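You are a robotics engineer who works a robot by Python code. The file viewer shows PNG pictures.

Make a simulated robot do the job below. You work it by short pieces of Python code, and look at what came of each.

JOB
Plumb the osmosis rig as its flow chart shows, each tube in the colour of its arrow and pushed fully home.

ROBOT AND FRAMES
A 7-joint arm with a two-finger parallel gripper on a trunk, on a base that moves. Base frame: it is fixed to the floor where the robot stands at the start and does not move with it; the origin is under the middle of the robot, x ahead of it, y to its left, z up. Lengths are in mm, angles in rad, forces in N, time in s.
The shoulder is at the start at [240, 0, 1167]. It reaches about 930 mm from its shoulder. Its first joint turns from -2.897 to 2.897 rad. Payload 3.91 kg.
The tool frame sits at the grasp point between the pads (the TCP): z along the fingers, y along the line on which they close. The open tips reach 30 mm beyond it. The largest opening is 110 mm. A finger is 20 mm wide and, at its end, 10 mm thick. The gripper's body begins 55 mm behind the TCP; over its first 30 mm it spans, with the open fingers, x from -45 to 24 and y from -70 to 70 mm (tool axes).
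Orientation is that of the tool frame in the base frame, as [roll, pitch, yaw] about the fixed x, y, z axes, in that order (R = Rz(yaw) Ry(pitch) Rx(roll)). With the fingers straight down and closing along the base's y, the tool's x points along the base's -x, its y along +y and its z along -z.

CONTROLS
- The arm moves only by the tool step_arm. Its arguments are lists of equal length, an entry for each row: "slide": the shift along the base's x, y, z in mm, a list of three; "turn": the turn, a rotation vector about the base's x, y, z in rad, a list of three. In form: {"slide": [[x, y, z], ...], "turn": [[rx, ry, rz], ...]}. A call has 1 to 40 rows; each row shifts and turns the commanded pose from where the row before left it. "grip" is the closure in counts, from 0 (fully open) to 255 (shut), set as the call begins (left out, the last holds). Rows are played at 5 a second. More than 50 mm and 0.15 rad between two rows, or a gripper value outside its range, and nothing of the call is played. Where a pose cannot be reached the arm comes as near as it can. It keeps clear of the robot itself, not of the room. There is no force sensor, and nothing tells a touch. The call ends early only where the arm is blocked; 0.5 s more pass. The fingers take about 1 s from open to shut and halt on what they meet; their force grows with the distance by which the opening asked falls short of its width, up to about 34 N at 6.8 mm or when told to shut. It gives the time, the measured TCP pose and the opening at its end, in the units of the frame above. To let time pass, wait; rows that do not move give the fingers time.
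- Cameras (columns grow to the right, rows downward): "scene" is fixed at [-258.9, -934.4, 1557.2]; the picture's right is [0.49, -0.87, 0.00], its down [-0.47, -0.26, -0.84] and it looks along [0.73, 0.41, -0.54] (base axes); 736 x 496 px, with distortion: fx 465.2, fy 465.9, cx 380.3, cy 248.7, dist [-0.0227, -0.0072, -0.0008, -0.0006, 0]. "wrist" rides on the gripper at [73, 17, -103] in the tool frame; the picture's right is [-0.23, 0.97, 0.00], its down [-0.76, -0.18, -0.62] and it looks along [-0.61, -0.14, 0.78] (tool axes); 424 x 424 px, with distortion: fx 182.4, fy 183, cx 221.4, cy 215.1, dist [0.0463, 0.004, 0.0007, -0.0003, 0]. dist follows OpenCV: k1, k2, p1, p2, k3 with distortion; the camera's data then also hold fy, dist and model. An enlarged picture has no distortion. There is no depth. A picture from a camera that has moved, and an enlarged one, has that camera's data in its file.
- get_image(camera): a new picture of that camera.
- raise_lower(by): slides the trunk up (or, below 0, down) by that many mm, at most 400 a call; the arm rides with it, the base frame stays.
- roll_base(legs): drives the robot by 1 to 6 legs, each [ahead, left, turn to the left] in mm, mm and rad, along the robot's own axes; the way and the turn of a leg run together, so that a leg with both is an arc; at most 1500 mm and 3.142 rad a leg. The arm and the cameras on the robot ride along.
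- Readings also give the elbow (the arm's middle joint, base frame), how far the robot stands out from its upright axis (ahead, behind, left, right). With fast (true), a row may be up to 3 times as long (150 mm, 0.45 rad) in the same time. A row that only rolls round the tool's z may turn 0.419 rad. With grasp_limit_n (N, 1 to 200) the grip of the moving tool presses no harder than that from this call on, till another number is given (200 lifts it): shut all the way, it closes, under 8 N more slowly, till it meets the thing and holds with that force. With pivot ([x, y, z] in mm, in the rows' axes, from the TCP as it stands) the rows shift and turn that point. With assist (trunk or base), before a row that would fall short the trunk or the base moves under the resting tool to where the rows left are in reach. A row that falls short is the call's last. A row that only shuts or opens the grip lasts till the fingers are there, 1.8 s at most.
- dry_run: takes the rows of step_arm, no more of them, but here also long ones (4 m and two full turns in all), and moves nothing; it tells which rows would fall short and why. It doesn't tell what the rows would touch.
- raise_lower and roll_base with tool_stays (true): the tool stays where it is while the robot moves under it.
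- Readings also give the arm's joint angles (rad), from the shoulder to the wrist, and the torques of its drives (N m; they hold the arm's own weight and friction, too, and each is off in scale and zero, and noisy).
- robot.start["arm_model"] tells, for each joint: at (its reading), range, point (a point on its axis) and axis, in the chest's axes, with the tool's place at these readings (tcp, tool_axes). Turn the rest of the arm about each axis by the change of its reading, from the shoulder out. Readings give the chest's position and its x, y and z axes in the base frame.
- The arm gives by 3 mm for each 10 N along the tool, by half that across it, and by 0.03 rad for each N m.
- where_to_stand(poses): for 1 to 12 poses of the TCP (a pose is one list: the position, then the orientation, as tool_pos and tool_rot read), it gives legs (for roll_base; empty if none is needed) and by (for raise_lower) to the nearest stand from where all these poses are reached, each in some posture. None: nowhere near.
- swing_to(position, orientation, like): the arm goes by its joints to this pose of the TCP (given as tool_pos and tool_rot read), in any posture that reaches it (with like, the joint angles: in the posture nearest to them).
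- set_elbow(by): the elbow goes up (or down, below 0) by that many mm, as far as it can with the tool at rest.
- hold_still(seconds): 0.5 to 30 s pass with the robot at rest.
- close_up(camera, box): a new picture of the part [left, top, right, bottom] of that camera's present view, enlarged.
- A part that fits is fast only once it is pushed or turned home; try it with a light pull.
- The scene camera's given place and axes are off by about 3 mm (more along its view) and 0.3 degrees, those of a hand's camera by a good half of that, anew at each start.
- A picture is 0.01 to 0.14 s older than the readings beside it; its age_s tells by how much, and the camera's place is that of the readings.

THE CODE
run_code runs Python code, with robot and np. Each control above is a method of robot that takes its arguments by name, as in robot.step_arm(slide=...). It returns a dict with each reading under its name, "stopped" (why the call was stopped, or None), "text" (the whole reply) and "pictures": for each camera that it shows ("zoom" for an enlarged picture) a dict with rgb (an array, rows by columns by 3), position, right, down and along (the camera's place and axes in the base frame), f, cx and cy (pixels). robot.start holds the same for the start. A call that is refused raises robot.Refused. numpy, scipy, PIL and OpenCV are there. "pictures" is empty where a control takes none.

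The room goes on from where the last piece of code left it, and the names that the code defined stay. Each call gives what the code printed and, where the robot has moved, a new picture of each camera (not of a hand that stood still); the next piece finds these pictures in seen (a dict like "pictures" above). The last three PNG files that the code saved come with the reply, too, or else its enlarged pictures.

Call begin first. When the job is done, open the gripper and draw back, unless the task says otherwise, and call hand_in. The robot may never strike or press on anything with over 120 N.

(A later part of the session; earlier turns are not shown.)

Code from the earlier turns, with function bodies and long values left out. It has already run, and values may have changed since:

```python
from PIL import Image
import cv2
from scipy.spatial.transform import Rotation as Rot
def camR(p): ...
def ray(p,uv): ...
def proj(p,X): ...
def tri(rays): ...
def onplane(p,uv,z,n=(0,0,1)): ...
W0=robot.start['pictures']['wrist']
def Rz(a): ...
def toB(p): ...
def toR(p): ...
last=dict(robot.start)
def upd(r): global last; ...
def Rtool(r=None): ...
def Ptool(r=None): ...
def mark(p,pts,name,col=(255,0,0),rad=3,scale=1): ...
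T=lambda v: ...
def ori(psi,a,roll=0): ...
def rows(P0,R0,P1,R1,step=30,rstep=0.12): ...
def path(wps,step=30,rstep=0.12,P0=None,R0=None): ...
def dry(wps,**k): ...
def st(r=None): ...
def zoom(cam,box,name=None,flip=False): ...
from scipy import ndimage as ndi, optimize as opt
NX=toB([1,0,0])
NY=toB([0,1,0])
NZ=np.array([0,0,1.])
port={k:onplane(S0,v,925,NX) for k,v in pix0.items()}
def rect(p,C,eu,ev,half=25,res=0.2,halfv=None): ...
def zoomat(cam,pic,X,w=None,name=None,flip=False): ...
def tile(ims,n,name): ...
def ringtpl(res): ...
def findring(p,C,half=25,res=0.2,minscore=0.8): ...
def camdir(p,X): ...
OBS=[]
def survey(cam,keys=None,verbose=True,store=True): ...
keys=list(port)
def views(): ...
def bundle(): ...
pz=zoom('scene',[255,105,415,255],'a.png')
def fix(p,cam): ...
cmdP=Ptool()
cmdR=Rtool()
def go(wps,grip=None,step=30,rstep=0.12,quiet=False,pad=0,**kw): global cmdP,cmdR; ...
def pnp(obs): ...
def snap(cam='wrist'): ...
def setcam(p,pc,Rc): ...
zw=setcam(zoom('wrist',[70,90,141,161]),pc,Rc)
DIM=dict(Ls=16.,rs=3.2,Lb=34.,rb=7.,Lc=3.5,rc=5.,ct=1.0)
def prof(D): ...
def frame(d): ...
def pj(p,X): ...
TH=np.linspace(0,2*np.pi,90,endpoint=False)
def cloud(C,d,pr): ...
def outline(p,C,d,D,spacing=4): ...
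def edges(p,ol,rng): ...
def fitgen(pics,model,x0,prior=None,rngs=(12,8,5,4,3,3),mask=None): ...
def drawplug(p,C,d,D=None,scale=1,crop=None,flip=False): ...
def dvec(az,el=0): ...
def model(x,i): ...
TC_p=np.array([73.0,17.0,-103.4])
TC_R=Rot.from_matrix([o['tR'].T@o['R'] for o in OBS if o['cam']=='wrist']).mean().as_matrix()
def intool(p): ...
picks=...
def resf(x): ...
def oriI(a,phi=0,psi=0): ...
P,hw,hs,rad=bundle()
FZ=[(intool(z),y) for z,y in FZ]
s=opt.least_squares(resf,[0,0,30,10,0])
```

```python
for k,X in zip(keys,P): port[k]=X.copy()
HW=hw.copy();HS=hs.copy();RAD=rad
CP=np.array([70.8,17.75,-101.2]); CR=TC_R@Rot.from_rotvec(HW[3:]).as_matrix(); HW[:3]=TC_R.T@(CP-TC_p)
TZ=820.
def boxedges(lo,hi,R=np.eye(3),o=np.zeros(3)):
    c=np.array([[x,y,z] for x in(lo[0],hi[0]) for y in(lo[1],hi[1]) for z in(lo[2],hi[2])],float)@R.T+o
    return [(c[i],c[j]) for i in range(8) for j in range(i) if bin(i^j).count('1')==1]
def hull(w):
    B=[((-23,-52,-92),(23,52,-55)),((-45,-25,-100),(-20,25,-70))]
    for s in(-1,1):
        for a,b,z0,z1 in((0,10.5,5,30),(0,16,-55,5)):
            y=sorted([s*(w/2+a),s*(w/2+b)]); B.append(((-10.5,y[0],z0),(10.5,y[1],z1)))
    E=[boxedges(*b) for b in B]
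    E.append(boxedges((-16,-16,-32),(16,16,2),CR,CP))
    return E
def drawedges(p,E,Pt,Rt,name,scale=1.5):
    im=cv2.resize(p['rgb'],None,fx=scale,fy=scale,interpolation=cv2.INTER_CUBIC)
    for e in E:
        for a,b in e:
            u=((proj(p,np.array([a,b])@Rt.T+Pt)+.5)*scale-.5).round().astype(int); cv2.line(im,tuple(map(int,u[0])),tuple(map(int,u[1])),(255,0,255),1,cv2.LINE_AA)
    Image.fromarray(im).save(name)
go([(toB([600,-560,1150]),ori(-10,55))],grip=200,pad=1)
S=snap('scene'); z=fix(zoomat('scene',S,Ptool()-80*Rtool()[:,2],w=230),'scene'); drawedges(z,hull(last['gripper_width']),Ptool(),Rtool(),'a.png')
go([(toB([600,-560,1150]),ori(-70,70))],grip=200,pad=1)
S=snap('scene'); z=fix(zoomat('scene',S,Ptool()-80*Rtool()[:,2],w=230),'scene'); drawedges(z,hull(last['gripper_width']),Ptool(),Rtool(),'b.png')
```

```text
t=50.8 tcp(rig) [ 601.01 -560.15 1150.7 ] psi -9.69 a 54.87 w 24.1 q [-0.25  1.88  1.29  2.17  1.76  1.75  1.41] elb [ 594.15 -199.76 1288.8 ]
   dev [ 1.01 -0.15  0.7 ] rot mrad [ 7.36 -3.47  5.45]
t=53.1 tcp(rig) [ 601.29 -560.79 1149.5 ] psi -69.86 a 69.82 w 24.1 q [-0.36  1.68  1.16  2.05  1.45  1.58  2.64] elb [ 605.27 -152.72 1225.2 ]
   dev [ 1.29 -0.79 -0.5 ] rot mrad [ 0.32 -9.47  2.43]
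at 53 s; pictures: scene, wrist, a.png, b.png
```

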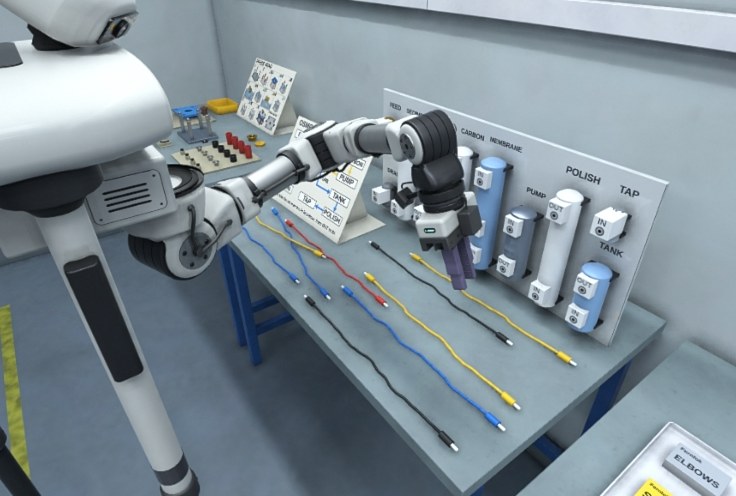

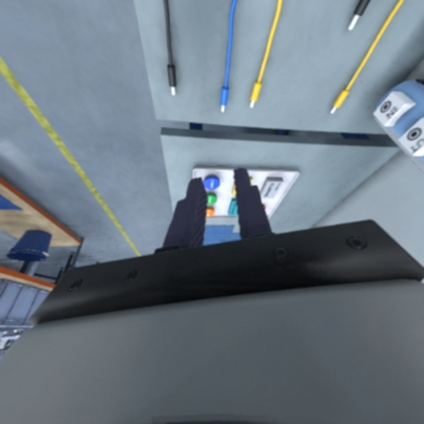

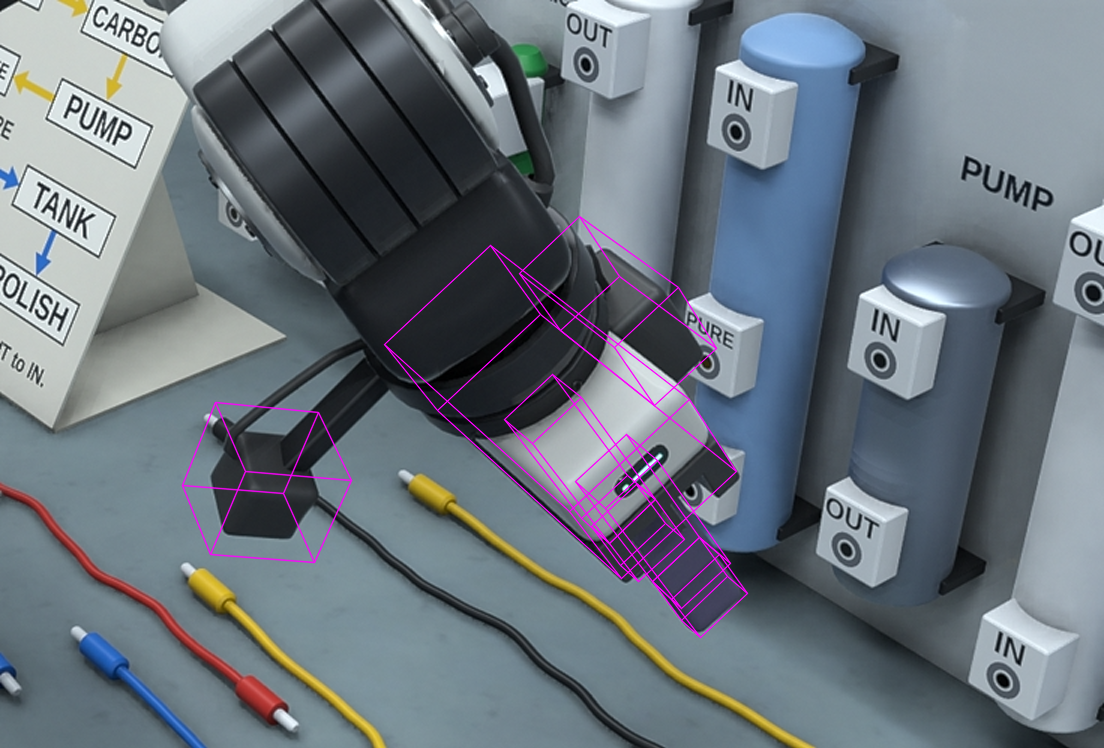

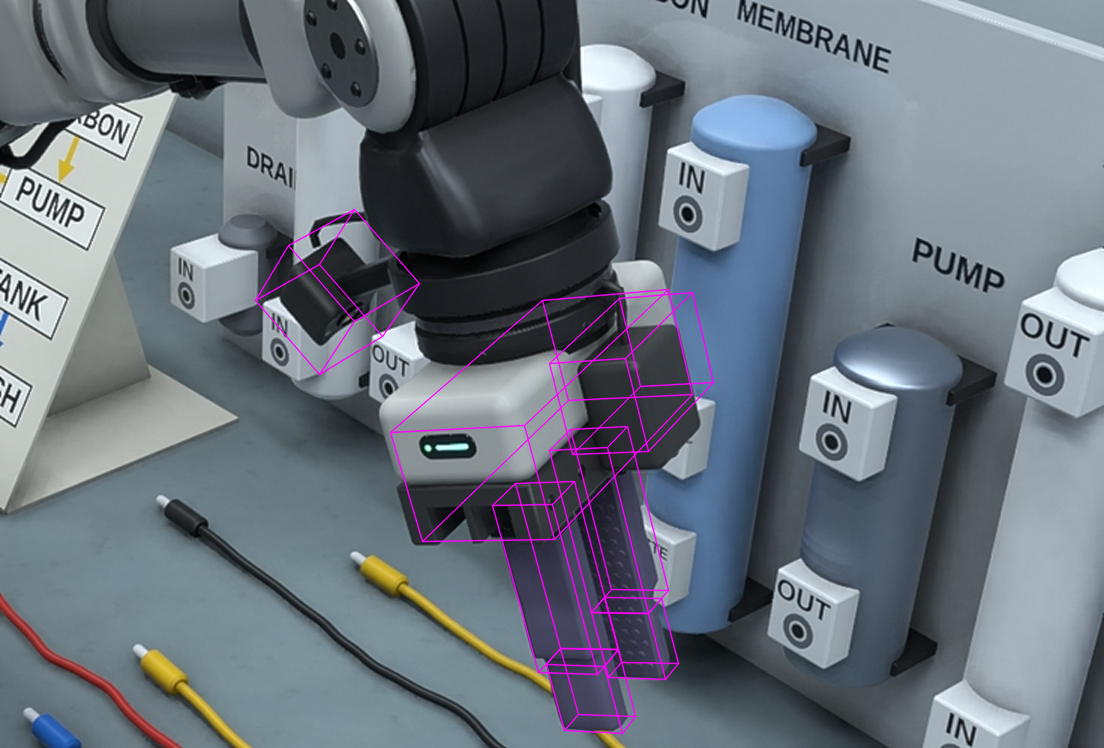

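```python
a=fix(pz,'scene')
cFR=toR(onplane(a,(377,463),820));cFL=toR(onplane(a,(149,303),820));cBR=toR(onplane(a,(537,400),820));print(cFR,cFL,cBR,toR(onplane(a,(475,377),823)))
ey=(cFL-cFR)/np.linalg.norm(cFL-cFR); ex=np.cross(ey,[0,0,1]); print(ex,ey,(cBR-cFR)@ex,(cBR-cFR)@ey)
cTR=toR(onplane(a,(503,147),cFR@ey,toB(ey)));print(cTR)
es=(cTR-cFR);Ls_=np.linalg.norm(es);es/=Ls_;en=np.cross(ey,es)
def boxdist(Pn,o,Rm,lo,hi):
    q=(Pn-o)@Rm; lo=np.array(lo,float);hi=np.array(hi,float); d=np.maximum(lo-q,q-hi)
    return np.linalg.norm(np.maximum(d,0),axis=1)+np.minimum(d.max(1),0)
I3=np.eye(3);O3=np.zeros(3)
def boxpts(lo,hi,sp=5):
    g=[np.linspace(l,h,max(2,int((h-l)/sp)+2)) for l,h in zip(lo,hi)]
    G=np.stack(np.meshgrid(*g,indexing='ij'),-1).reshape(-1,3)
    return G[((G==lo)|(G==hi)).any(1)]
def cylpts(r,z0,z1):
    t=np.linspace(0,2*np.pi,40);return np.array([[r*np.cos(a),r*np.sin(a),z] for a in t for z in np.linspace(z0,z1,8)])
sph=Rot.random(400,random_state=0).apply([0,0,1.])
BODY={'body':np.r_[boxpts((-24,-56,-97),(24,56,-55)),boxpts((-47,-23,-98),(-20,23,-57))],
      'cam':np.r_[boxpts((-16,-16,-30),(16,16,2))@CR.T+CP, np.array([CP+CR@[0,0,-15]])*np.linspace(1,0,10)[:,None]+np.array([[35,8,-122]])*np.linspace(0,1,10)[:,None]],
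      'wrist':np.r_[cylpts(42,-135,-97),cylpts(52,-200,-135),sph*60+[0,0,-205]]}
def fingerpts(w):
    out=[]
    for s in(-1,1):
        for a,b,z0,z1 in((0,10.5,5,30),(0,16,-55,5)):
            y=sorted([s*(w/2+a),s*(w/2+b)]); out.append(boxpts((-10,y[0],z0),(10,y[1],z1),4))
    return np.concatenate(out)
plugged=[]
def clearance(Pt,Rt,w=14,skip=()):
    out={}
    for n,pts in list(BODY.items())+[('fing',fingerpts(w))]:
        X=toR(pts@Rt.T+Pt); d={}
        d['table']=X[:,2].min()-TZ
        d['chart']=min(boxdist(X,cFR,np.array([es,ey,en]).T,(0,0,-3),(Ls_,430,3)).min(),boxdist(X,cFR,np.array([ex,ey,[0,0,1]]).T,(0,0,0),(190,430,3)).min())
        d['strut']=boxdist(X,cFR,np.array([ex,ey,[0,0,1]]).T,(60,75,0),(170,350,120)).min()
        d['rig']=min(min(boxdist(X,toR(q),I3,(0,-20,-14),(40,20,32)).min() for k,q in port.items()),boxdist(X,O3,I3,(943,-670,820),(1030,170,1200)).min())
        pl=[boxdist(X,toR(port[k]),I3,(-40,-7,-7),(0,7,7)).min() for k in plugged if k not in skip]
        if pl: d['plugs']=min(pl)
        for k,v in d.items(): out[n+'-'+k]=v
    return out
def worst(c,n=4,ign=()): return [(k,round(float(v),1)) for k,v in sorted(c.items(),key=lambda t:t[1]) if k not in ign][:n]
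# nominal plug in tool frame for pitch a: shoulder point and axis
def nomplug(a,back=18.5,h=6.5):
    a=np.radians(a); d=np.array([-np.sin(a),0,np.cos(a)]); up=np.array([-np.cos(a),0,-np.sin(a)])
    return np.array([10,0,30.])+back*d+h*up,d
for key in ['DRAIN_IN','SED_IN']:
  for a_ in (50,55,60):
    for phi in ((70,80,90,95) if key=='DRAIN_IN' else (20,35,50)):
        c,d=nomplug(a_,back=20*np.sin(np.radians(a_))+2.5); R_=oriI(a_,phi); cs={}
        for gap in (0,10,22):
            for k,v in clearance(port[key]-NX*gap-R_@c,R_,26).items(): cs[k]=min(cs.get(k,1e9),v)
        print(key,a_,phi,worst(cs,ign=['fing-rig']))
```

```text
[753.38  63.79 820.  ] [731.43 486.91 820.  ] [939.89  68.99 820.  ] [915.32 137.79 823.  ]
[ 1.    0.05 -0.  ] [-0.05  1.    0.  ] 186.5304446356719 -4.471548444953212
[ 901.2    71.46 1083.54]
DRAIN_IN 50 70 [('body-chart', -2.9), ('fing-chart', 6.3), ('wrist-chart', 17.7), ('fing-strut', 18.4)]
DRAIN_IN 50 80 [('body-chart', -2.6), ('fing-chart', 12.5), ('cam-chart', 18.4), ('wrist-chart', 21.4)]
DRAIN_IN 50 90 [('body-chart', 3.7), ('cam-chart', 14.3), ('wrist-table', 19.6), ('fing-chart', 19.8)]
DRAIN_IN 50 95 [('wrist-table', 4.0), ('body-chart', 7.3), ('cam-chart', 12.2), ('body-table', 13.9)]
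DRAIN_IN 55 70 [('body-chart', -2.9), ('fing-chart', 10.5), ('fing-strut', 18.3), ('cam-chart', 21.9)]
DRAIN_IN 55 80 [('body-chart', -0.3), ('cam-chart', 18.1), ('fing-chart', 18.3), ('body-rig', 22.0)]
DRAIN_IN 55 90 [('body-chart', 9.4), ('cam-chart', 14.2), ('wrist-table', 19.6), ('body-rig', 22.0)]
DRAIN_IN 55 95 [('wrist-table', 2.9), ('cam-chart', 12.1), ('body-chart', 13.5), ('body-table', 13.5)]
DRAIN_IN 60 70 [('body-chart', -2.6), ('body-rig', 13.8), ('fing-chart', 15.7), ('fing-strut', 18.3)]
DRAIN_IN 60 80 [('body-chart', 4.0), ('body-rig', 13.8), ('cam-chart', 19.0), ('fing-strut', 21.9)]
DRAIN_IN 60 90 [('body-rig', 13.8), ('body-chart', 14.6), ('cam-chart', 16.2), ('wrist-table', 19.6)]
DRAIN_IN 60 95 [('wrist-table', 2.0), ('body-table', 13.2), ('body-rig', 13.8), ('cam-chart', 14.6)]
SED_IN 50 20 [('body-chart', 19.0), ('body-rig', 43.6), ('fing-chart', 44.9), ('cam-chart', 49.1)]
SED_IN 50 35 [('body-rig', 34.7), ('body-chart', 37.2), ('fing-chart', 56.4), ('cam-chart', 60.6)]
SED_IN 50 50 [('body-rig', 29.9), ('body-chart', 56.7), ('fing-table', 57.4), ('wrist-rig', 63.4)]
SED_IN 55 20 [('body-chart', 21.1), ('body-rig', 35.6), ('fing-chart', 46.6), ('wrist-chart', 52.0)]
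SED_IN 55 35 [('body-rig', 28.2), ('body-chart', 40.6), ('wrist-rig', 51.7), ('fing-chart', 58.4)]
SED_IN 55 50 [('body-rig', 21.9), ('wrist-rig', 54.1), ('fing-table', 57.4), ('body-chart', 61.0)]
SED_IN 60 20 [('body-chart', 22.9), ('body-rig', 27.5), ('wrist-rig', 48.4), ('fing-chart', 48.4)]
SED_IN 60 35 [('body-rig', 22.5), ('wrist-rig', 40.8), ('body-chart', 43.7), ('fing-chart', 60.2)]
SED_IN 60 50 [('body-rig', 13.8), ('wrist-rig', 44.6), ('fing-table', 57.4), ('body-chart', 65.1)]
at 53 s; pictures: none, as the robot has not moved
```

```python
def toolest(p):
    """tool pose from the picture's own pose and the last reading"""
    Rt=Rot.from_matrix([camR(p)@TC_R.T,Rtool()]).mean().as_matrix()
    pc=0.5*(np.array(p['position'])+Ptool()+Rtool()@TC_p)
    return pc-Rt@TC_p,Rt
def world(p,Pt,Rt): return setcam(p,Pt+Rt@CP,Rt@CR)
def wzoom(Xt,w=71):
    """wrist enlargement about a tool-frame point; raw picture"""
    u=proj(intool(W0),np.array(Xt,float)); l,t=np.clip(u-w/2,0,424-w)
    return zoom('wrist',[l,t,l+w,t+w])
def azel(d):
    d=toR(d); return np.degrees(np.arctan2(d[1],d[0])),np.degrees(np.arcsin(d[2]/np.linalg.norm(d)))
def fittable(pics,x0,rngs=(20,14,10,6,4,3,3),zs=0.7,els=1.5,mask=None):
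    x0=np.array(x0,float)
    model=lambda x,i:(toB(x[:3]),dvec(x[3],x[4]),DIM)
    return fitgen(pics,model,x0,prior=lambda x:[(x[0]-x0[0])/10,(x[1]-x0[1])/10,(x[2]-x0[2])/zs*2,(x[3]-x0[3])/10,(x[4]-x0[4])/els*2],rngs=rngs,mask=mask)
def plug2(p,utip,urear,z=827):
    A=toR(onplane(p,utip,z));B=toR(onplane(p,urear,z)); d=(A-B)/np.linalg.norm(A-B)
    return np.r_[(A+B)/2+d*7.5,np.degrees(np.arctan2(d[1],d[0])),0],np.linalg.norm(A-B)
A_=60.
GC,GD=nomplug(A_,back=19.8,h=6.5)
def grasppose(x,up=0,a=None,back=0):
    c,d=(GC,GD) if a is None else nomplug(a,back=20*np.sin(np.radians(a))+2.5,h=6.5)
    R_=ori(x[3],a or A_); return toB(x[:3])+NZ*up-dvec(x[3])*back-R_@c,R_
def reach(wps,step=30,rstep=0.12):
    S_,T_=path(wps,step,rstep,cmdP,cmdR)
    if len(S_)>40: S_,T_=path(wps,step*3,rstep*3,cmdP,cmdR)
    t=robot.dry_run(slide=S_,turn=T_)['text']; ok='every row' in t
    if not ok: print(t)
    return ok
def pathclear(wps,w=26,skip=(),ign=()):
    P0,R0=cmdP,cmdR; cs={}
    for P1,R1 in wps:
        R1=R0 if R1 is None else R1; rv=Rot.from_matrix(R1@R0.T).as_rotvec()
        n=max(2,int(max(np.linalg.norm(P1-P0)/15,np.linalg.norm(rv)/0.1))+1)
        for t in np.linspace(0,1,n):
            for k,v in clearance(P0+(P1-P0)*t,Rot.from_rotvec(rv*t).as_matrix()@R0,w,skip).items(): cs[k]=min(cs.get(k,1e9),v)
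        P0,R0=P1,R1
    return worst(cs,ign=ign)
def sgo(wps,minc=6,ign=('fing-table',),skip=(),**k):
    c=pathclear(wps,max(last['gripper_width'],110*(1-k.get('grip',255)/255)),skip,ign); print('clear',c)
    if c[0][1]<minc: raise RuntimeError('too close')
    if not reach(wps): raise RuntimeError('reach')
    return go(wps,**k)
x=np.array([830.5,-4.5,827,90,0])
sgo([(toB([720,-350,1080]),ori(0,60)),(toB([790,-100,1000]),ori(80,60)),grasppose(x,30,back=10)],grip=185,pad=1)
def looktable(x,**k):
    Xt=Rtool().T@(toB(x[:3])-dvec(x[3])*8-Ptool()); z=wzoom(Xt,80); Pt,Rt=toolest(z); z=world(z,Pt,Rt)
    x1,info=fittable([z],x,**k); print('plug',x1,info)
    Image.fromarray(drawplug(z,toB(x1[:3]),dvec(*x1[3:5]),scale=1.5,flip=True)).save('a.png')
    return x1,Pt,Rt,z
x1,Pt,Rt,z=looktable(x)
```

```text
clear [('body-rig', 42.8), ('wrist-rig', 44.8), ('fing-rig', 67.7), ('fing-chart', 85.3)]
t=59.3 tcp(rig) [831.9  -43.31 879.9 ] psi 90.26 a 59.74 w 29.9 q [-0.86  1.58  1.88  1.41  1.95  1.57  0.96] elb [ 521.06   -1.08 1160.2 ]
   dev [ 1.4  -2.67 -1.58] rot mrad [4.4  6.57 4.61]
plug [833.41  -1.55 823.95  89.87  -0.02] [(102, 0.14)]
at 59 s; pictures: scene, wrist, a.png
```

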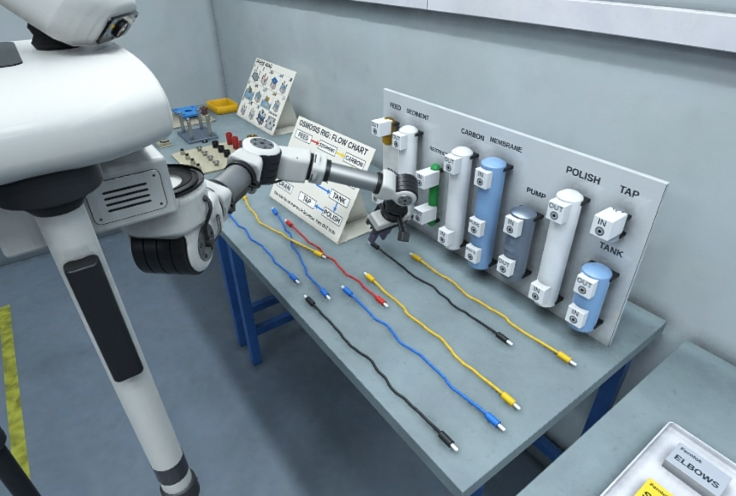

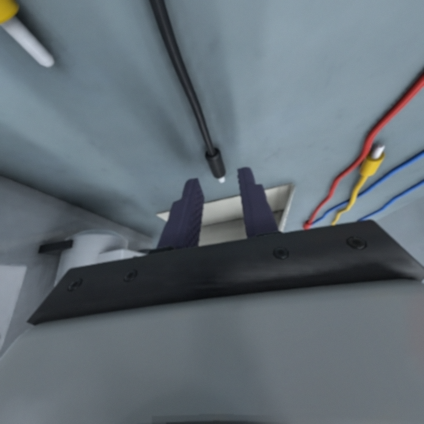

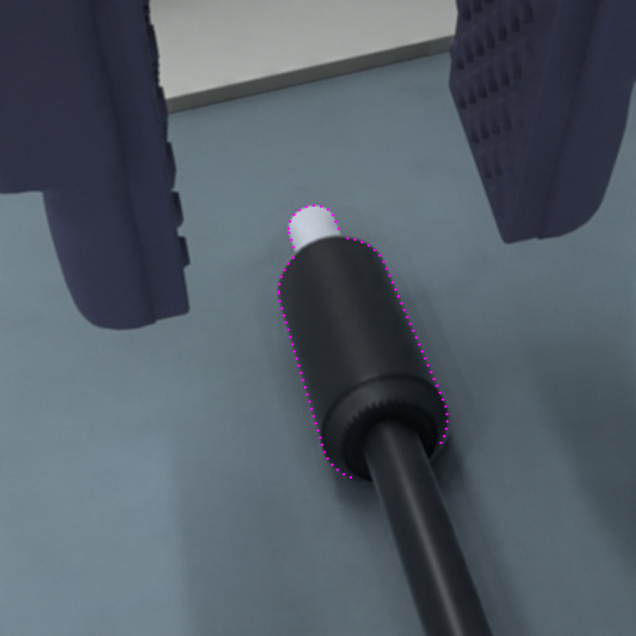

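```python
S=snap('scene'); zs=fix(zoomat('scene',S,toB(x1[:3])),'scene')
model=lambda x,i:(toB(x[:3]),dvec(x[3],x[4]),dict(DIM,rb=x[5],Lb=x[6],Ls=x[7]))
xx,info=fitgen([z,zs],model,np.r_[x1,7,30,15],prior=lambda x:[(x[5]-7),(x[6]-30)/2,(x[7]-15)/2,x[4]],rngs=(8,6,4,3,3));print(xx,info)
tile([drawplug(p,*model(xx,i),scale=2,crop=300) for i,p in enumerate([z,zs])],2,'a.png')
xx,info=fittable([z],[831,-4,827,90,0],zs=0.02);print(xx,info)
Image.fromarray(drawplug(z,toB(xx[:3]),dvec(*xx[3:5]),scale=2,flip=True)).save('b.png')
```

```text
[832.97  -4.94 826.44  89.91   0.18   6.82  29.52  14.23] [(101, 0.14), (31, 0.45)]
[832.8   -6.26 827.    89.31  -0.8 ] [(102, 0.69)]
at 59 s; pictures: a.png, b.png
```

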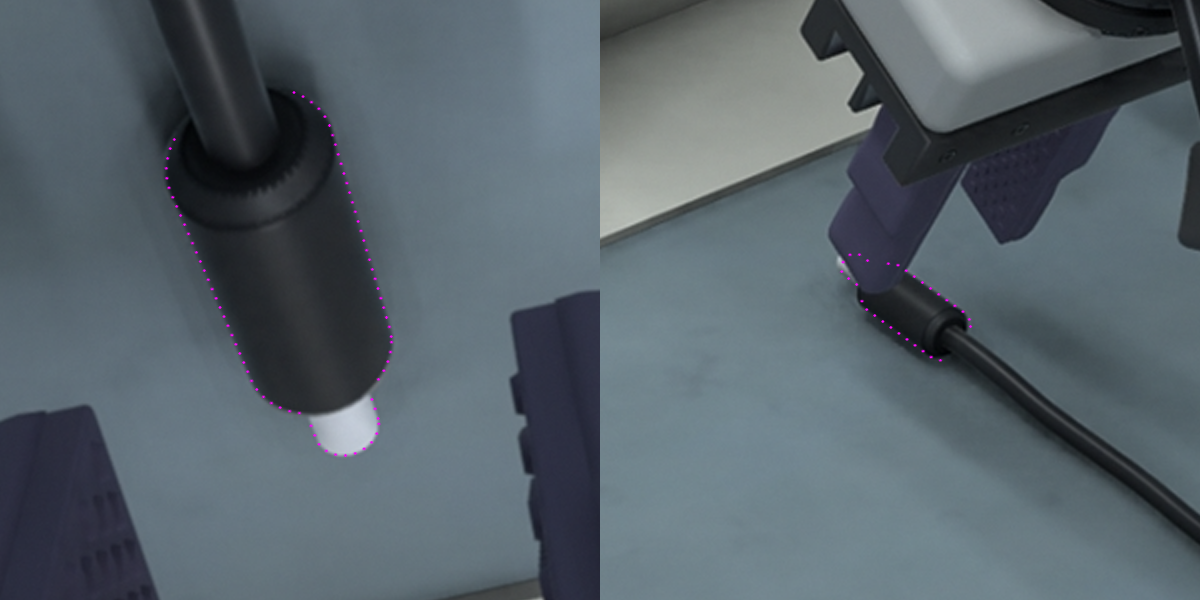

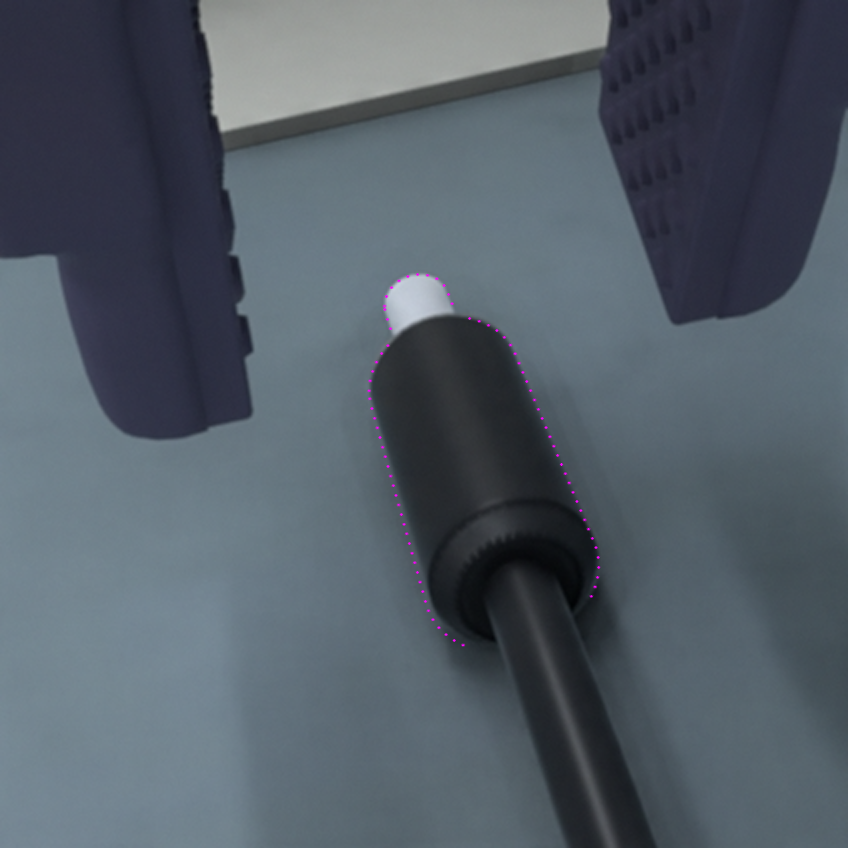

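```python
def prep(p,gam):
    g=(p['rgb'].astype('f4')/255)**gam; p['_g']=cv2.GaussianBlur(g,(0,0),0.6)/(gam*0.4**(gam-1))*255; return p
for gam in (0.5,1,2.2):
    m1=lambda x,i:(toB(x[:3]),dvec(x[3],x[4]),dict(DIM,rb=x[5],Lb=x[6],Ls=x[7],rs=x[8]))
    xx,info=fitgen([prep(z,gam)],m1,np.r_[832.9,-5,826.6,90,0,6.9,30,14.5,3.2],prior=lambda x:[(x[2]-826.6)*50,x[4]*5],rngs=(5,4,3,3));print(gam,'blk',xx,info)
    xx,info=fitgen([prep(zw,gam)],m1,np.r_[885.6,-127.1,825.1,89.4,-1,6.9,30,14.8,3.2],prior=lambda x:[(x[2]-825.1)*50,x[4]*5],rngs=(5,4,3,3));print(gam,'yel',xx,info)
```

```text
0.5 blk [832.93  -5.22 826.6   89.89   0.01   6.82  29.52  14.47   3.14] [(101, 0.11)]
0.5 yel [ 885.75 -126.94  825.1    90.39   -0.01    6.97   30.04   14.73    3.25] [(189, 0.1)]
1 blk [832.94  -5.21 826.6   89.88   0.01   6.84  29.51  14.47   3.13] [(102, 0.14)]
1 yel [ 885.77 -126.95  825.1    90.44   -0.01    6.98   30.04   14.74    3.23] [(188, 0.09)]
2.2 blk [832.94  -5.17 826.6   89.88   0.01   6.88  29.61  14.42   3.11] [(100, 0.13)]
2.2 yel [ 885.79 -126.96  825.1    90.49    0.01    6.96   30.03   14.73    3.19] [(189, 0.07)]
at 59 s; pictures: none, as the robot has not moved
```

```python
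DIM.update(Ls=14.8,rs=3.19,Lb=30.,rb=6.98,Lc=2.,rc=5.1)
_edges0=edges
def edges(p,ol,rng):
    if '_g2' not in p: prep(p,1.8); p['_g2']=1
    return _edges0(p,ol,rng)
def rel(Ps,Rs,Pt,Rt): return cmdP+(Ps-Pt),Rs@Rt.T@cmdR
x1,Pt,Rt,z=looktable(x1*[1,1,0,1,0]+[0,0,826,0,0],zs=1.5)
go([rel(*grasppose(x1,8),Pt,Rt)],pad=1)
x2,Pt,Rt,z=looktable(x1*[1,1,1,1,0],zs=1.5)
print('in tool',Rt.T@(toB(x2[:3])-Pt),Rt.T@dvec(*x2[3:]),'want',GC,GD)
```

```text
plug [833.25  -2.81 824.86  89.86  -0.22] [(102, 0.16)]
t=60.0 tcp(rig) [834.19 -28.87 857.6 ] psi 89.68 a 60.03 w 29.9 q [-0.87  1.55  1.9   1.37  1.98  1.51  0.99] elb [ 515.81    0.65 1149.1 ]
   dev [ 1.63 -1.95 -1.69] rot mrad [3.66 7.23 1.1 ]
plug [834.09  -1.7  825.42  89.89   0.06] [(111, 0.29)]
in tool [-6.58 -0.1  40.86] [-0.87  0.    0.5 ] want [-10.4    0.    34.27] [-0.87  0.    0.5 ]
at 60 s; pictures: scene, wrist, a.png
```

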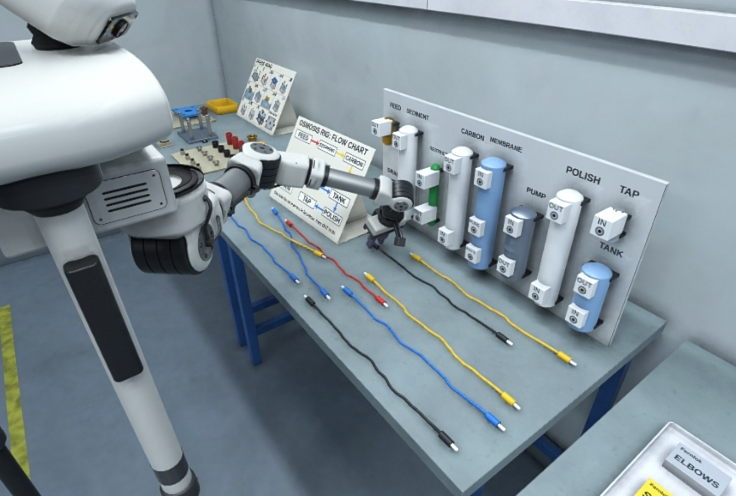

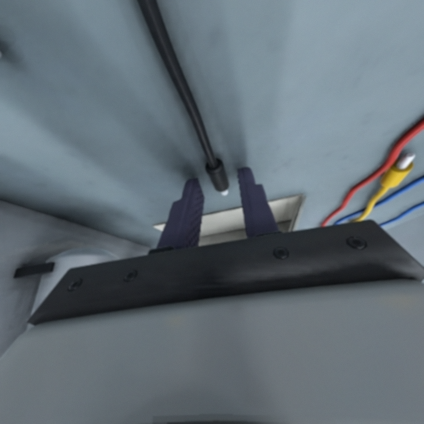

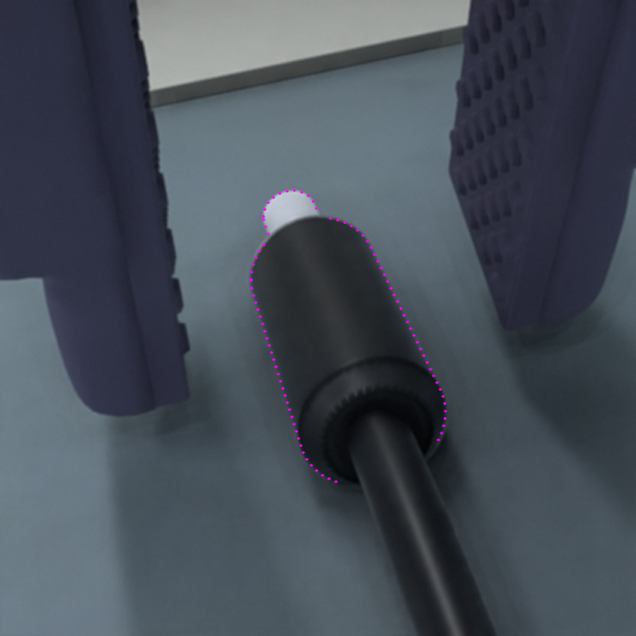

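```python
xx,info=fittable([z],x2,zs=5,els=10,rngs=(6,4,3,3,3));print(xx,info)
m1=lambda x,i:(toB(x[:3]),dvec(x[3],x[4]),dict(DIM,Lb=x[5],Ls=x[6],rs=x[7],Lc=x[8],rc=x[9]))
x0=np.r_[x2,30,14.8,3.19,2,5.1]
xy,info=fitgen([z],m1,x0,prior=lambda x:(x-x0)/[5,5,5,5,.3,1,1,.2,1,1],rngs=(5,4,3,3));print(xy,info)
tile([drawplug(z,toB(xx[:3]),dvec(*xx[3:5]),scale=3,crop=400,flip=True),drawplug(z,*m1(xy,0),scale=3,crop=400,flip=True)],2,'a.png')
```

```text
[834.09  -1.78 825.46  89.89   0.06] [(111, 0.29)]
[834.13  -1.35 825.28  89.89   0.09  30.14  14.64   3.19   1.86   5.1 ] [(110, 0.27)]
at 60 s; pictures: a.png
```

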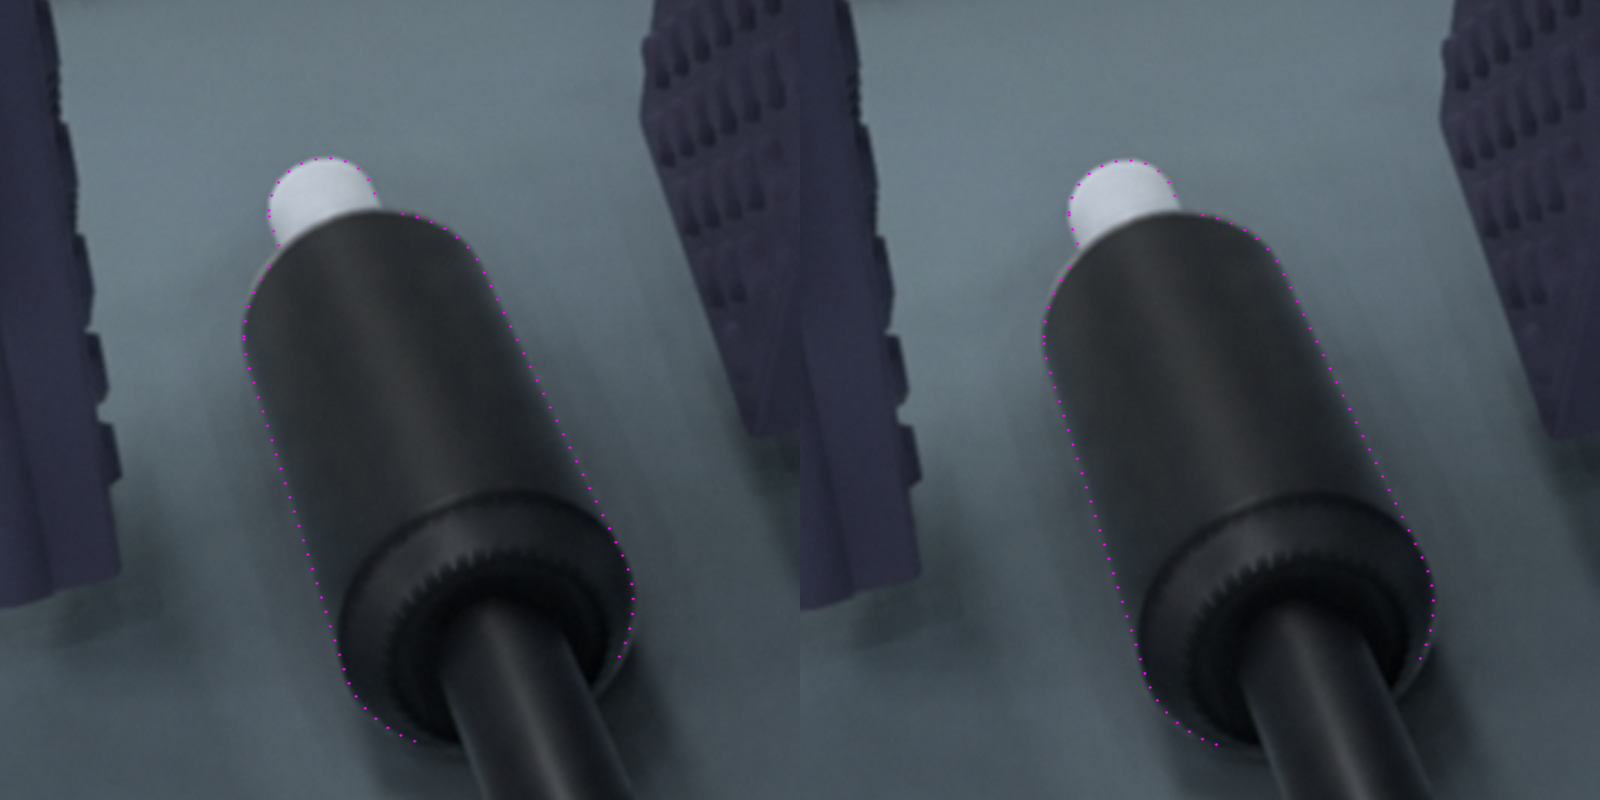

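```python
x3,info=fittable([z],x2*[1,1,0,1,0]+[0,0,826.5,0,0],zs=0.05,els=0.1,rngs=(6,4,3,3));print(x3,info)
go([rel(*grasppose(x3,0),Pt,Rt)],pad=1,step=5); print(last['joint torques'])
za=wzoom(GC-8*GD,80)
go([(cmdP,None)],grip=255,pad=3); print(last['joint torques'])
zb=wzoom(GC-8*GD,80)
go([(cmdP+NZ*30,None)],step=10,pad=1)
zc=wzoom(GC-8*GD,80)
S=snap('scene'); zs=zoomat('scene',S,Ptool()+Rtool()@GC,name='b.png')
tile([drawplug(intool(q),GC,GD,scale=1.3,flip=True) for q in(za,zb,zc)],3,'a.png')
```

```text
[834.08  -1.82 825.49  89.88   0.  ] [(111, 0.27)]
t=60.8 tcp(rig) [834.7 -29.3 850.5] psi 89.77 a 59.86 w 29.4 q [-0.86  1.54  1.91  1.36  1.98  1.51  0.98] elb [ 518.11   -0.85 1145.5 ]
   dev [ 1.96 -2.25 -1.24] rot mrad [ 6.6   5.75 -0.44]
[0.0, 18.59, -6.94, -0.02, 0.02, 0.32, -0.05]
t=62.2 tcp(rig) [833.83 -30.55 850.1 ] psi 90.12 a 60.15 w 12.4 q [-0.86  1.54  1.91  1.36  1.98  1.51  0.98] elb [ 518.29   -0.77 1145.1 ]
   dev [ 1.09 -3.5  -1.64] rot mrad [1.59 7.67 5.63]
[-0.58, 18.93, -6.57, -0.94, 0.15, 0.54, 0.04]
t=63.2 tcp(rig) [833.89 -29.43 882.3 ] psi 90.15 a 60.15 w 12.4 q [-0.87  1.59  1.88  1.39  1.95  1.54  0.99] elb [ 516.65    4.96 1163.  ]
   dev [ 1.14 -2.39  0.56] rot mrad [1.59 8.54 6.13]
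at 63 s; pictures: scene, wrist, b.png, a.png
```

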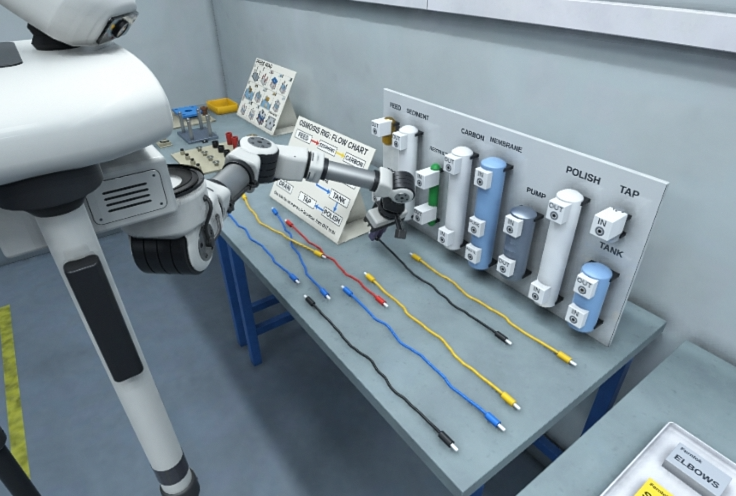

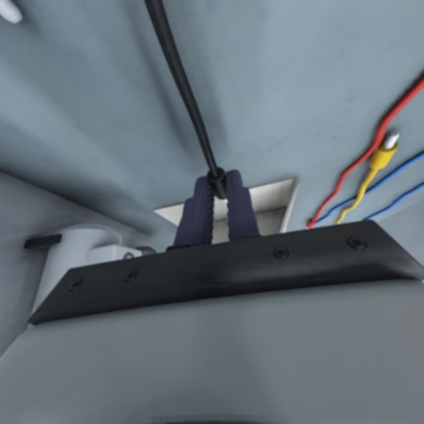

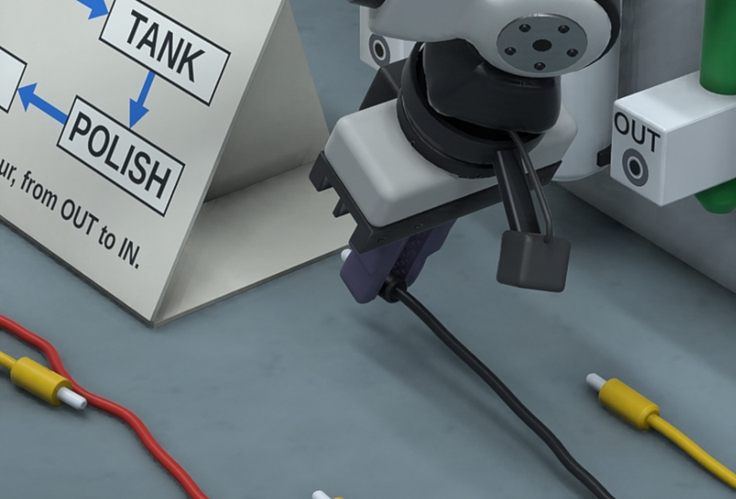

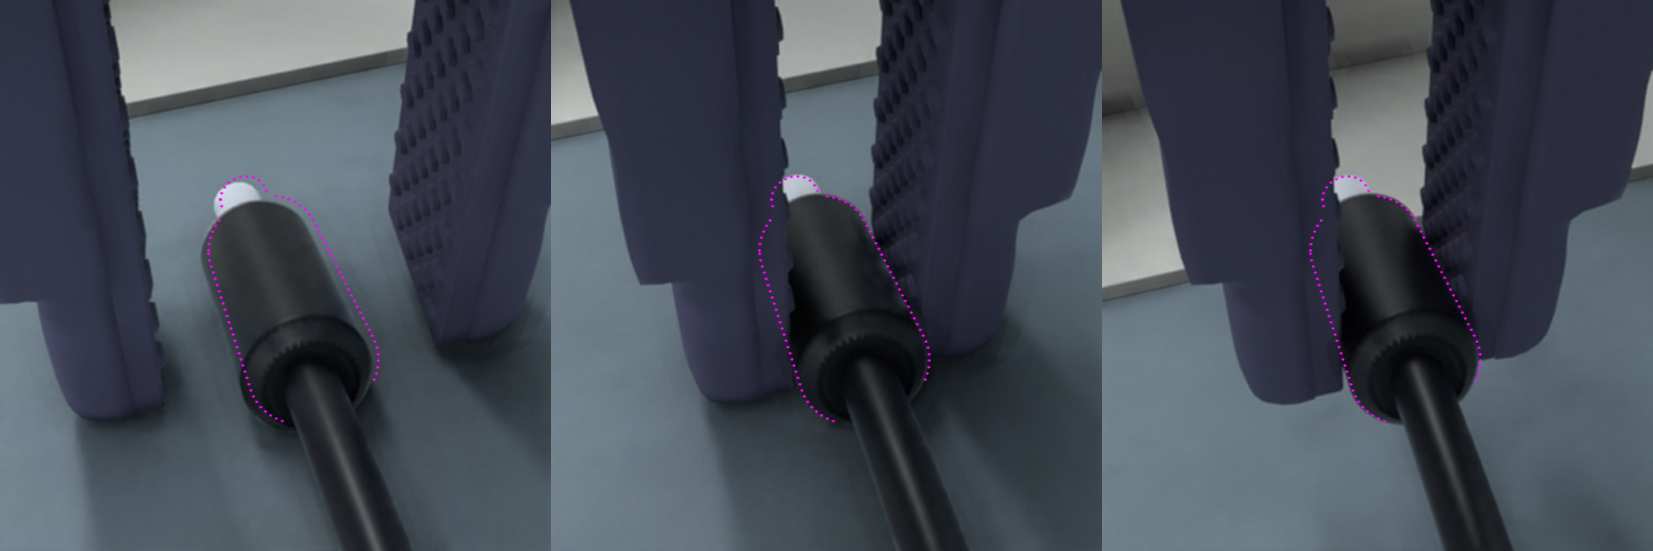

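```python
def fingermask(p,w,grow=4,plug=None,sides=(-1,1)):
    q=intool(p); m=np.zeros(p['rgb'].shape[:2],'u1')
    for s in sides:
        for a,b,z0,z1 in((-0.2,11,5,30),(-0.2,17,-55,6)):
            pts=np.array([[x+0.4,s*(w/2+y)+0.2,zz] for x in(-10.3,10.3) for y in(a,b) for zz in(z0,z1)])
            cv2.fillConvexPoly(m,cv2.convexHull(np.clip(proj(q,pts),-5000,5000).astype('i4')),1)
    pts=np.array([[x,y,zz] for x in(-24,24) for y in(-57,57) for zz in(-55,-80)])
    cv2.fillConvexPoly(m,cv2.convexHull(np.clip(proj(q,pts),-5000,5000).astype('i4')),1)
    if plug is not None:
        for pr in prof(DIM): cv2.fillConvexPoly(m,cv2.convexHull(proj(q,cloud(*plug,pr)).astype('i4')),1)
    return cv2.dilate(m,cv2.getStructuringElement(cv2.MORPH_ELLIPSE,(2*grow+1,2*grow+1)))
def inhand(C0=None,d0=None,z=None,show=None,sig=(0.8,0.8,1.5),rngs=(10,6,4,3,3)):
    """fit plug in the tool frame. x: along, up, pitch(deg), y, yaw"""
    C0=GC if C0 is None else C0; d0=GD if d0 is None else d0
    z=intool(z or wzoom(C0-8*d0,80)); up=np.cross(d0,[0,1.,0]); up*=np.sign(-up[2])
    m=fingermask(z,last['gripper_width'],3,sides=(1,))
    def model(x,i):
        return C0+x[0]*d0+x[1]*up+np.array([0,x[3],0]),d0*np.cos(np.radians(x[2]))+up*np.sin(np.radians(x[2]))+np.array([0,np.radians(x[4]),0]),DIM
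    H=m.shape[0]
    x,info=fitgen([z],model,np.zeros(5),prior=lambda x:np.repeat(x/np.array([sig[0],sig[1],sig[2],0.4,0.7]),4)*0.5,rngs=rngs,mask=lambda i,p,ol:m[np.clip(ol[:,5].astype(int),0,H-1),np.clip(ol[:,4].astype(int),0,H-1)]==0)
    C,d,_=model(x,0); print('inhand along,up,pitch,y,yaw',x,info)
    im=drawplug(z,C,d,scale=1.5,flip=True)
    if show: Image.fromarray(im).save(show)
    return C,d/np.linalg.norm(d),im
def ringfit(z,C,mask=None,rng=2.0,inner=True):
    """z: picture with world pose. returns ring centre on the face plane, from visible arcs only"""
    res=0.1;half=16; im=rect(z,C,-NY,-NZ,half,res).astype('f4'); g=cv2.GaussianBlur(((im/255)**1.5).mean(2),(0,0),1.5)
    if mask is not None:
        mm=rect(dict(z,rgb=np.dstack([(1-mask)*255]*3).astype('u1')),C,-NY,-NZ,half,res)[...,0]>200
    else: mm=np.ones(g.shape,bool)
    # coarse: masked correlation
    t=ringtpl(res);n=t.shape[0]//2;best=(-2,0,0);c0=half/res
    for dy in np.arange(-rng,rng+.01,0.4):
        for dx in np.arange(-rng,rng+.01,0.4):
            i,j=int(round(c0+dy/res)),int(round(c0+dx/res)); sl=(slice(i-n,i+n+1,3),slice(j-n,j+n+1,3)); k=mm[sl]
            if k.sum()<300: continue
            cc=np.corrcoef(g[sl][k],t[::3,::3][k])[0,1]
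            if cc>best[0]: best=(cc,j,i)
    if best[0]<0.6: return None
    c=np.array(best[1:],float); th=np.linspace(0,2*np.pi,90,endpoint=False)
    for it in range(3):
        A=[];b=[]
        for r0,sg in ([(RAD,1),(RIN[0],-1),(RIN[1],1)] if inner else [(RAD,1)]):
            rr=(r0+np.arange(-0.8,0.81,0.05))/res; co=[c[1]+np.outer(np.sin(th),rr),c[0]+np.outer(np.cos(th),rr)]
            s=ndi.map_coordinates(g,co,order=1); ok=ndi.map_coordinates(mm.astype('f4'),co,order=0).min(1)>.5
            d=np.maximum(sg*np.gradient(s,axis=1),0); mx=d.max(1); d=np.maximum(d-0.5*mx[:,None],0)
            ok&=mx>0.35*np.percentile(mx[ok],80) if ok.any() else ok
            e=(d*rr).sum(1)/(d.sum(1)+1e-9)-r0/res
            A+=list(np.c_[np.cos(th),np.sin(th)][ok]);b+=list(e[ok])
        A=np.array(A);b=np.array(b)
        if len(b)<25: return None
        s=opt.least_squares(lambda x:A@x-b,[0,0],loss='cauchy',f_scale=1.); c+=s.x
    uv=c*res-half; X=C-NY*uv[0]-NZ*uv[1]
    return dict(X=X,cc=round(best[0],2),n=len(b),med=round(float(np.median(np.abs(s.fun)))*res,3),im=im.astype('u1'))
# inner ring radii from a clean scene view
zz=fix(zoomat('scene',S,port['TANK_IN']),'scene'); f=findring(zz,port['TANK_IN']); g=((rect(zz,f['X'],-NY,-NZ,12,0.05)/255.)**1.5).mean(2)
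yy,xx=np.indices(g.shape); r=np.hypot(yy-240,xx-240)*0.05; rr=np.arange(2,11,0.1); pr=np.array([g[(r>=a-.05)&(r<a+.05)].mean() for a in rr]); dg=np.gradient(pr)
RIN=(rr[np.argmin(dg)],rr[np.argmax(dg*(rr<4.5))]); print(RIN,rr[np.argmax(dg*(rr>8))],toR(f['X']-port['TANK_IN']))
HC,HD,im=inhand(show='a.png')
def inspose(key,gap,phi=0,off=(0,0),X=None):
    """pose with the stem tip gap mm before the face (gap=-Ls is home)"""
    R0=oriI(A_,phi); d=R0@HD; ax=np.cross(d,NX); R_=Rot.from_rotvec(ax/max(np.linalg.norm(ax),1e-9)*np.arcsin(np.linalg.norm(ax))).as_matrix()@R0
    return (port[key] if X is None else X)-NX*gap+NY*off[0]+NZ*off[1]-R_@(HC+HD*DIM['Ls']),R_
Pt,Rt=toolest(zc)
sgo([(cmdP+NZ*30,None),(toB([815,-60,930]),ori(45,60)),inspose('RES_OUT',25)],step=20,rstep=0.1,pad=1)
```

```text
(np.float64(5.5000000000000036), np.float64(3.8000000000000016)) 9.500000000000007 [-0.   -0.07  0.24]
inhand along,up,pitch,y,yaw [-0.15  0.4   0.41  0.05 -0.5 ] [(38, 0.22)]
clear [('wrist-rig', 40.5), ('body-rig', 41.0), ('fing-rig', 42.0), ('fing-chart', 71.8)]
t=67.5 tcp(rig) [864.38 -94.35 942.7 ] psi 0.50 a 60.32 w 12.3 q [-1.12  1.71  1.81  1.7   1.81  0.9   2.43] elb [ 447.14   54.04 1208.1 ]
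   dev [ 0.7  -2.49 -1.22] rot mrad [ 9.19 -1.43 -0.  ]
at 68 s; pictures: scene, wrist, a.png
```

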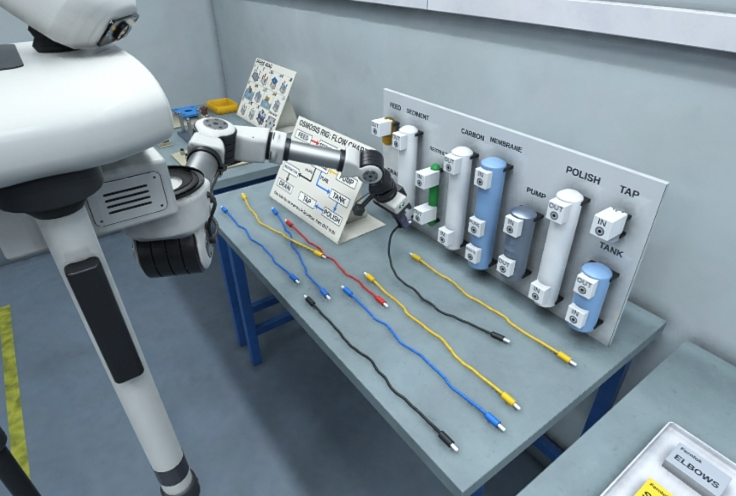

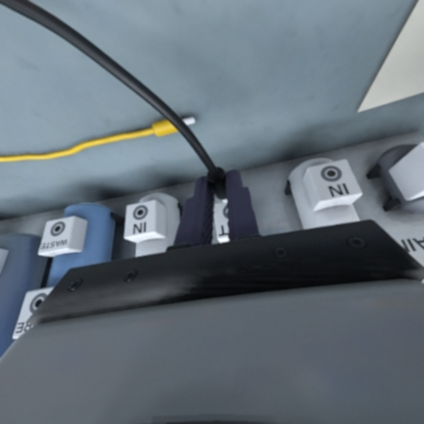

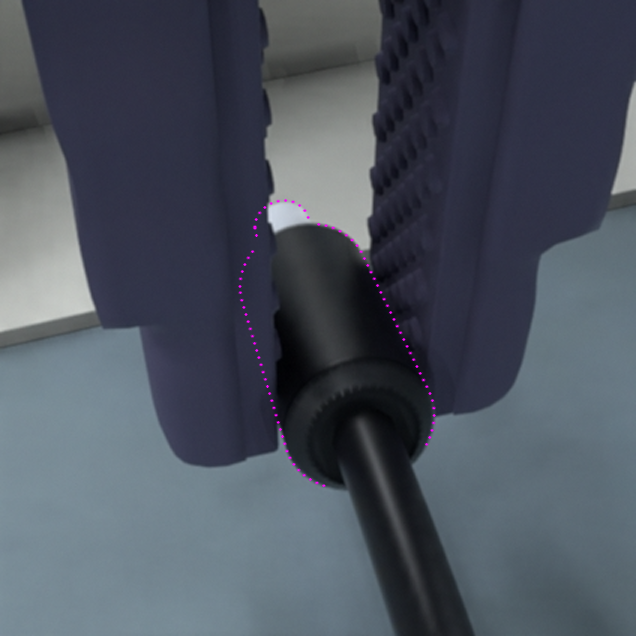

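```python
def align(key,refit=True,show='a.png',others=()):
    global HC,HD
    ims=[]
    if refit: HC,HD,im=inhand(HC,HD); ims.append(im)
    Xt=Rtool().T@(port[key]-Ptool()); z=wzoom(0.5*(Xt+HC),80); Pt,Rt=toolest(z); z=world(z,Pt,Rt)
    m=fingermask(z,last['gripper_width'],3,plug=(HC,HD))
    f=ringfit(z,port[key],m,3.0); tip=Pt+Rt@(HC+HD*DIM['Ls']); d=Rt@HD
    if f:
        print('ring vs map',toR(f['X']-port[key]),f['cc'],f['n'],f['med']); X=f['X']
    else: print('no ring'); X=None
    for k in others:
        zz=world(wzoom(Rt.T@(port[k]-Pt)),Pt,Rt); g=ringfit(zz,port[k],fingermask(zz,last['gripper_width'],3),3.0)
        if g:
            print(' other',k,toR(g['X']-port[k]),g['cc'],g['n'])
            if X is None: X=port[key]+g['X']-port[k]
    if X is None: X=port[key]
    print('tip - port',toR(tip-X),'az,el',np.round(azel(d),2))
    im=cv2.resize(z['rgb'],None,fx=1.5,fy=1.5,interpolation=cv2.INTER_CUBIC)
    for r_ in(RAD,3.7):
        for u in proj(z,X+r_*(np.outer(np.cos(TH[::3]),NY)+np.outer(np.sin(TH[::3]),NZ))):
            u=(u+.5)*1.5-.5; cv2.circle(im,(int(u[0]*16),int(u[1]*16)),12,(0,255,0),-1,cv2.LINE_AA,4)
    ims.append(im[::-1,::-1])
    if show: tile(ims,2,show)
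    return X,Pt,Rt
X,Pt,Rt=align('RES_OUT',others=['SED_IN','CAR_IN'])
S=snap('scene'); zs=fix(zoomat('scene',S,port['RES_OUT']-20*NX),'scene')
Image.fromarray(drawplug(zs,Pt+Rt@HC+port['RES_OUT']-X,Rt@HD,scale=3,crop=350)).save('b.png')
```

```text
inhand along,up,pitch,y,yaw [ 0.1  -0.23 -0.6   0.13  0.29] [(36, 0.2)]
no ring
 other SED_IN [0.   0.05 0.65] 0.93 270
 other CAR_IN [0.   0.55 0.51] 0.93 270
tip - port [-23.69  -1.45  -2.27] az,el [ 0.34 -0.56]
at 68 s; pictures: a.png, b.png
```

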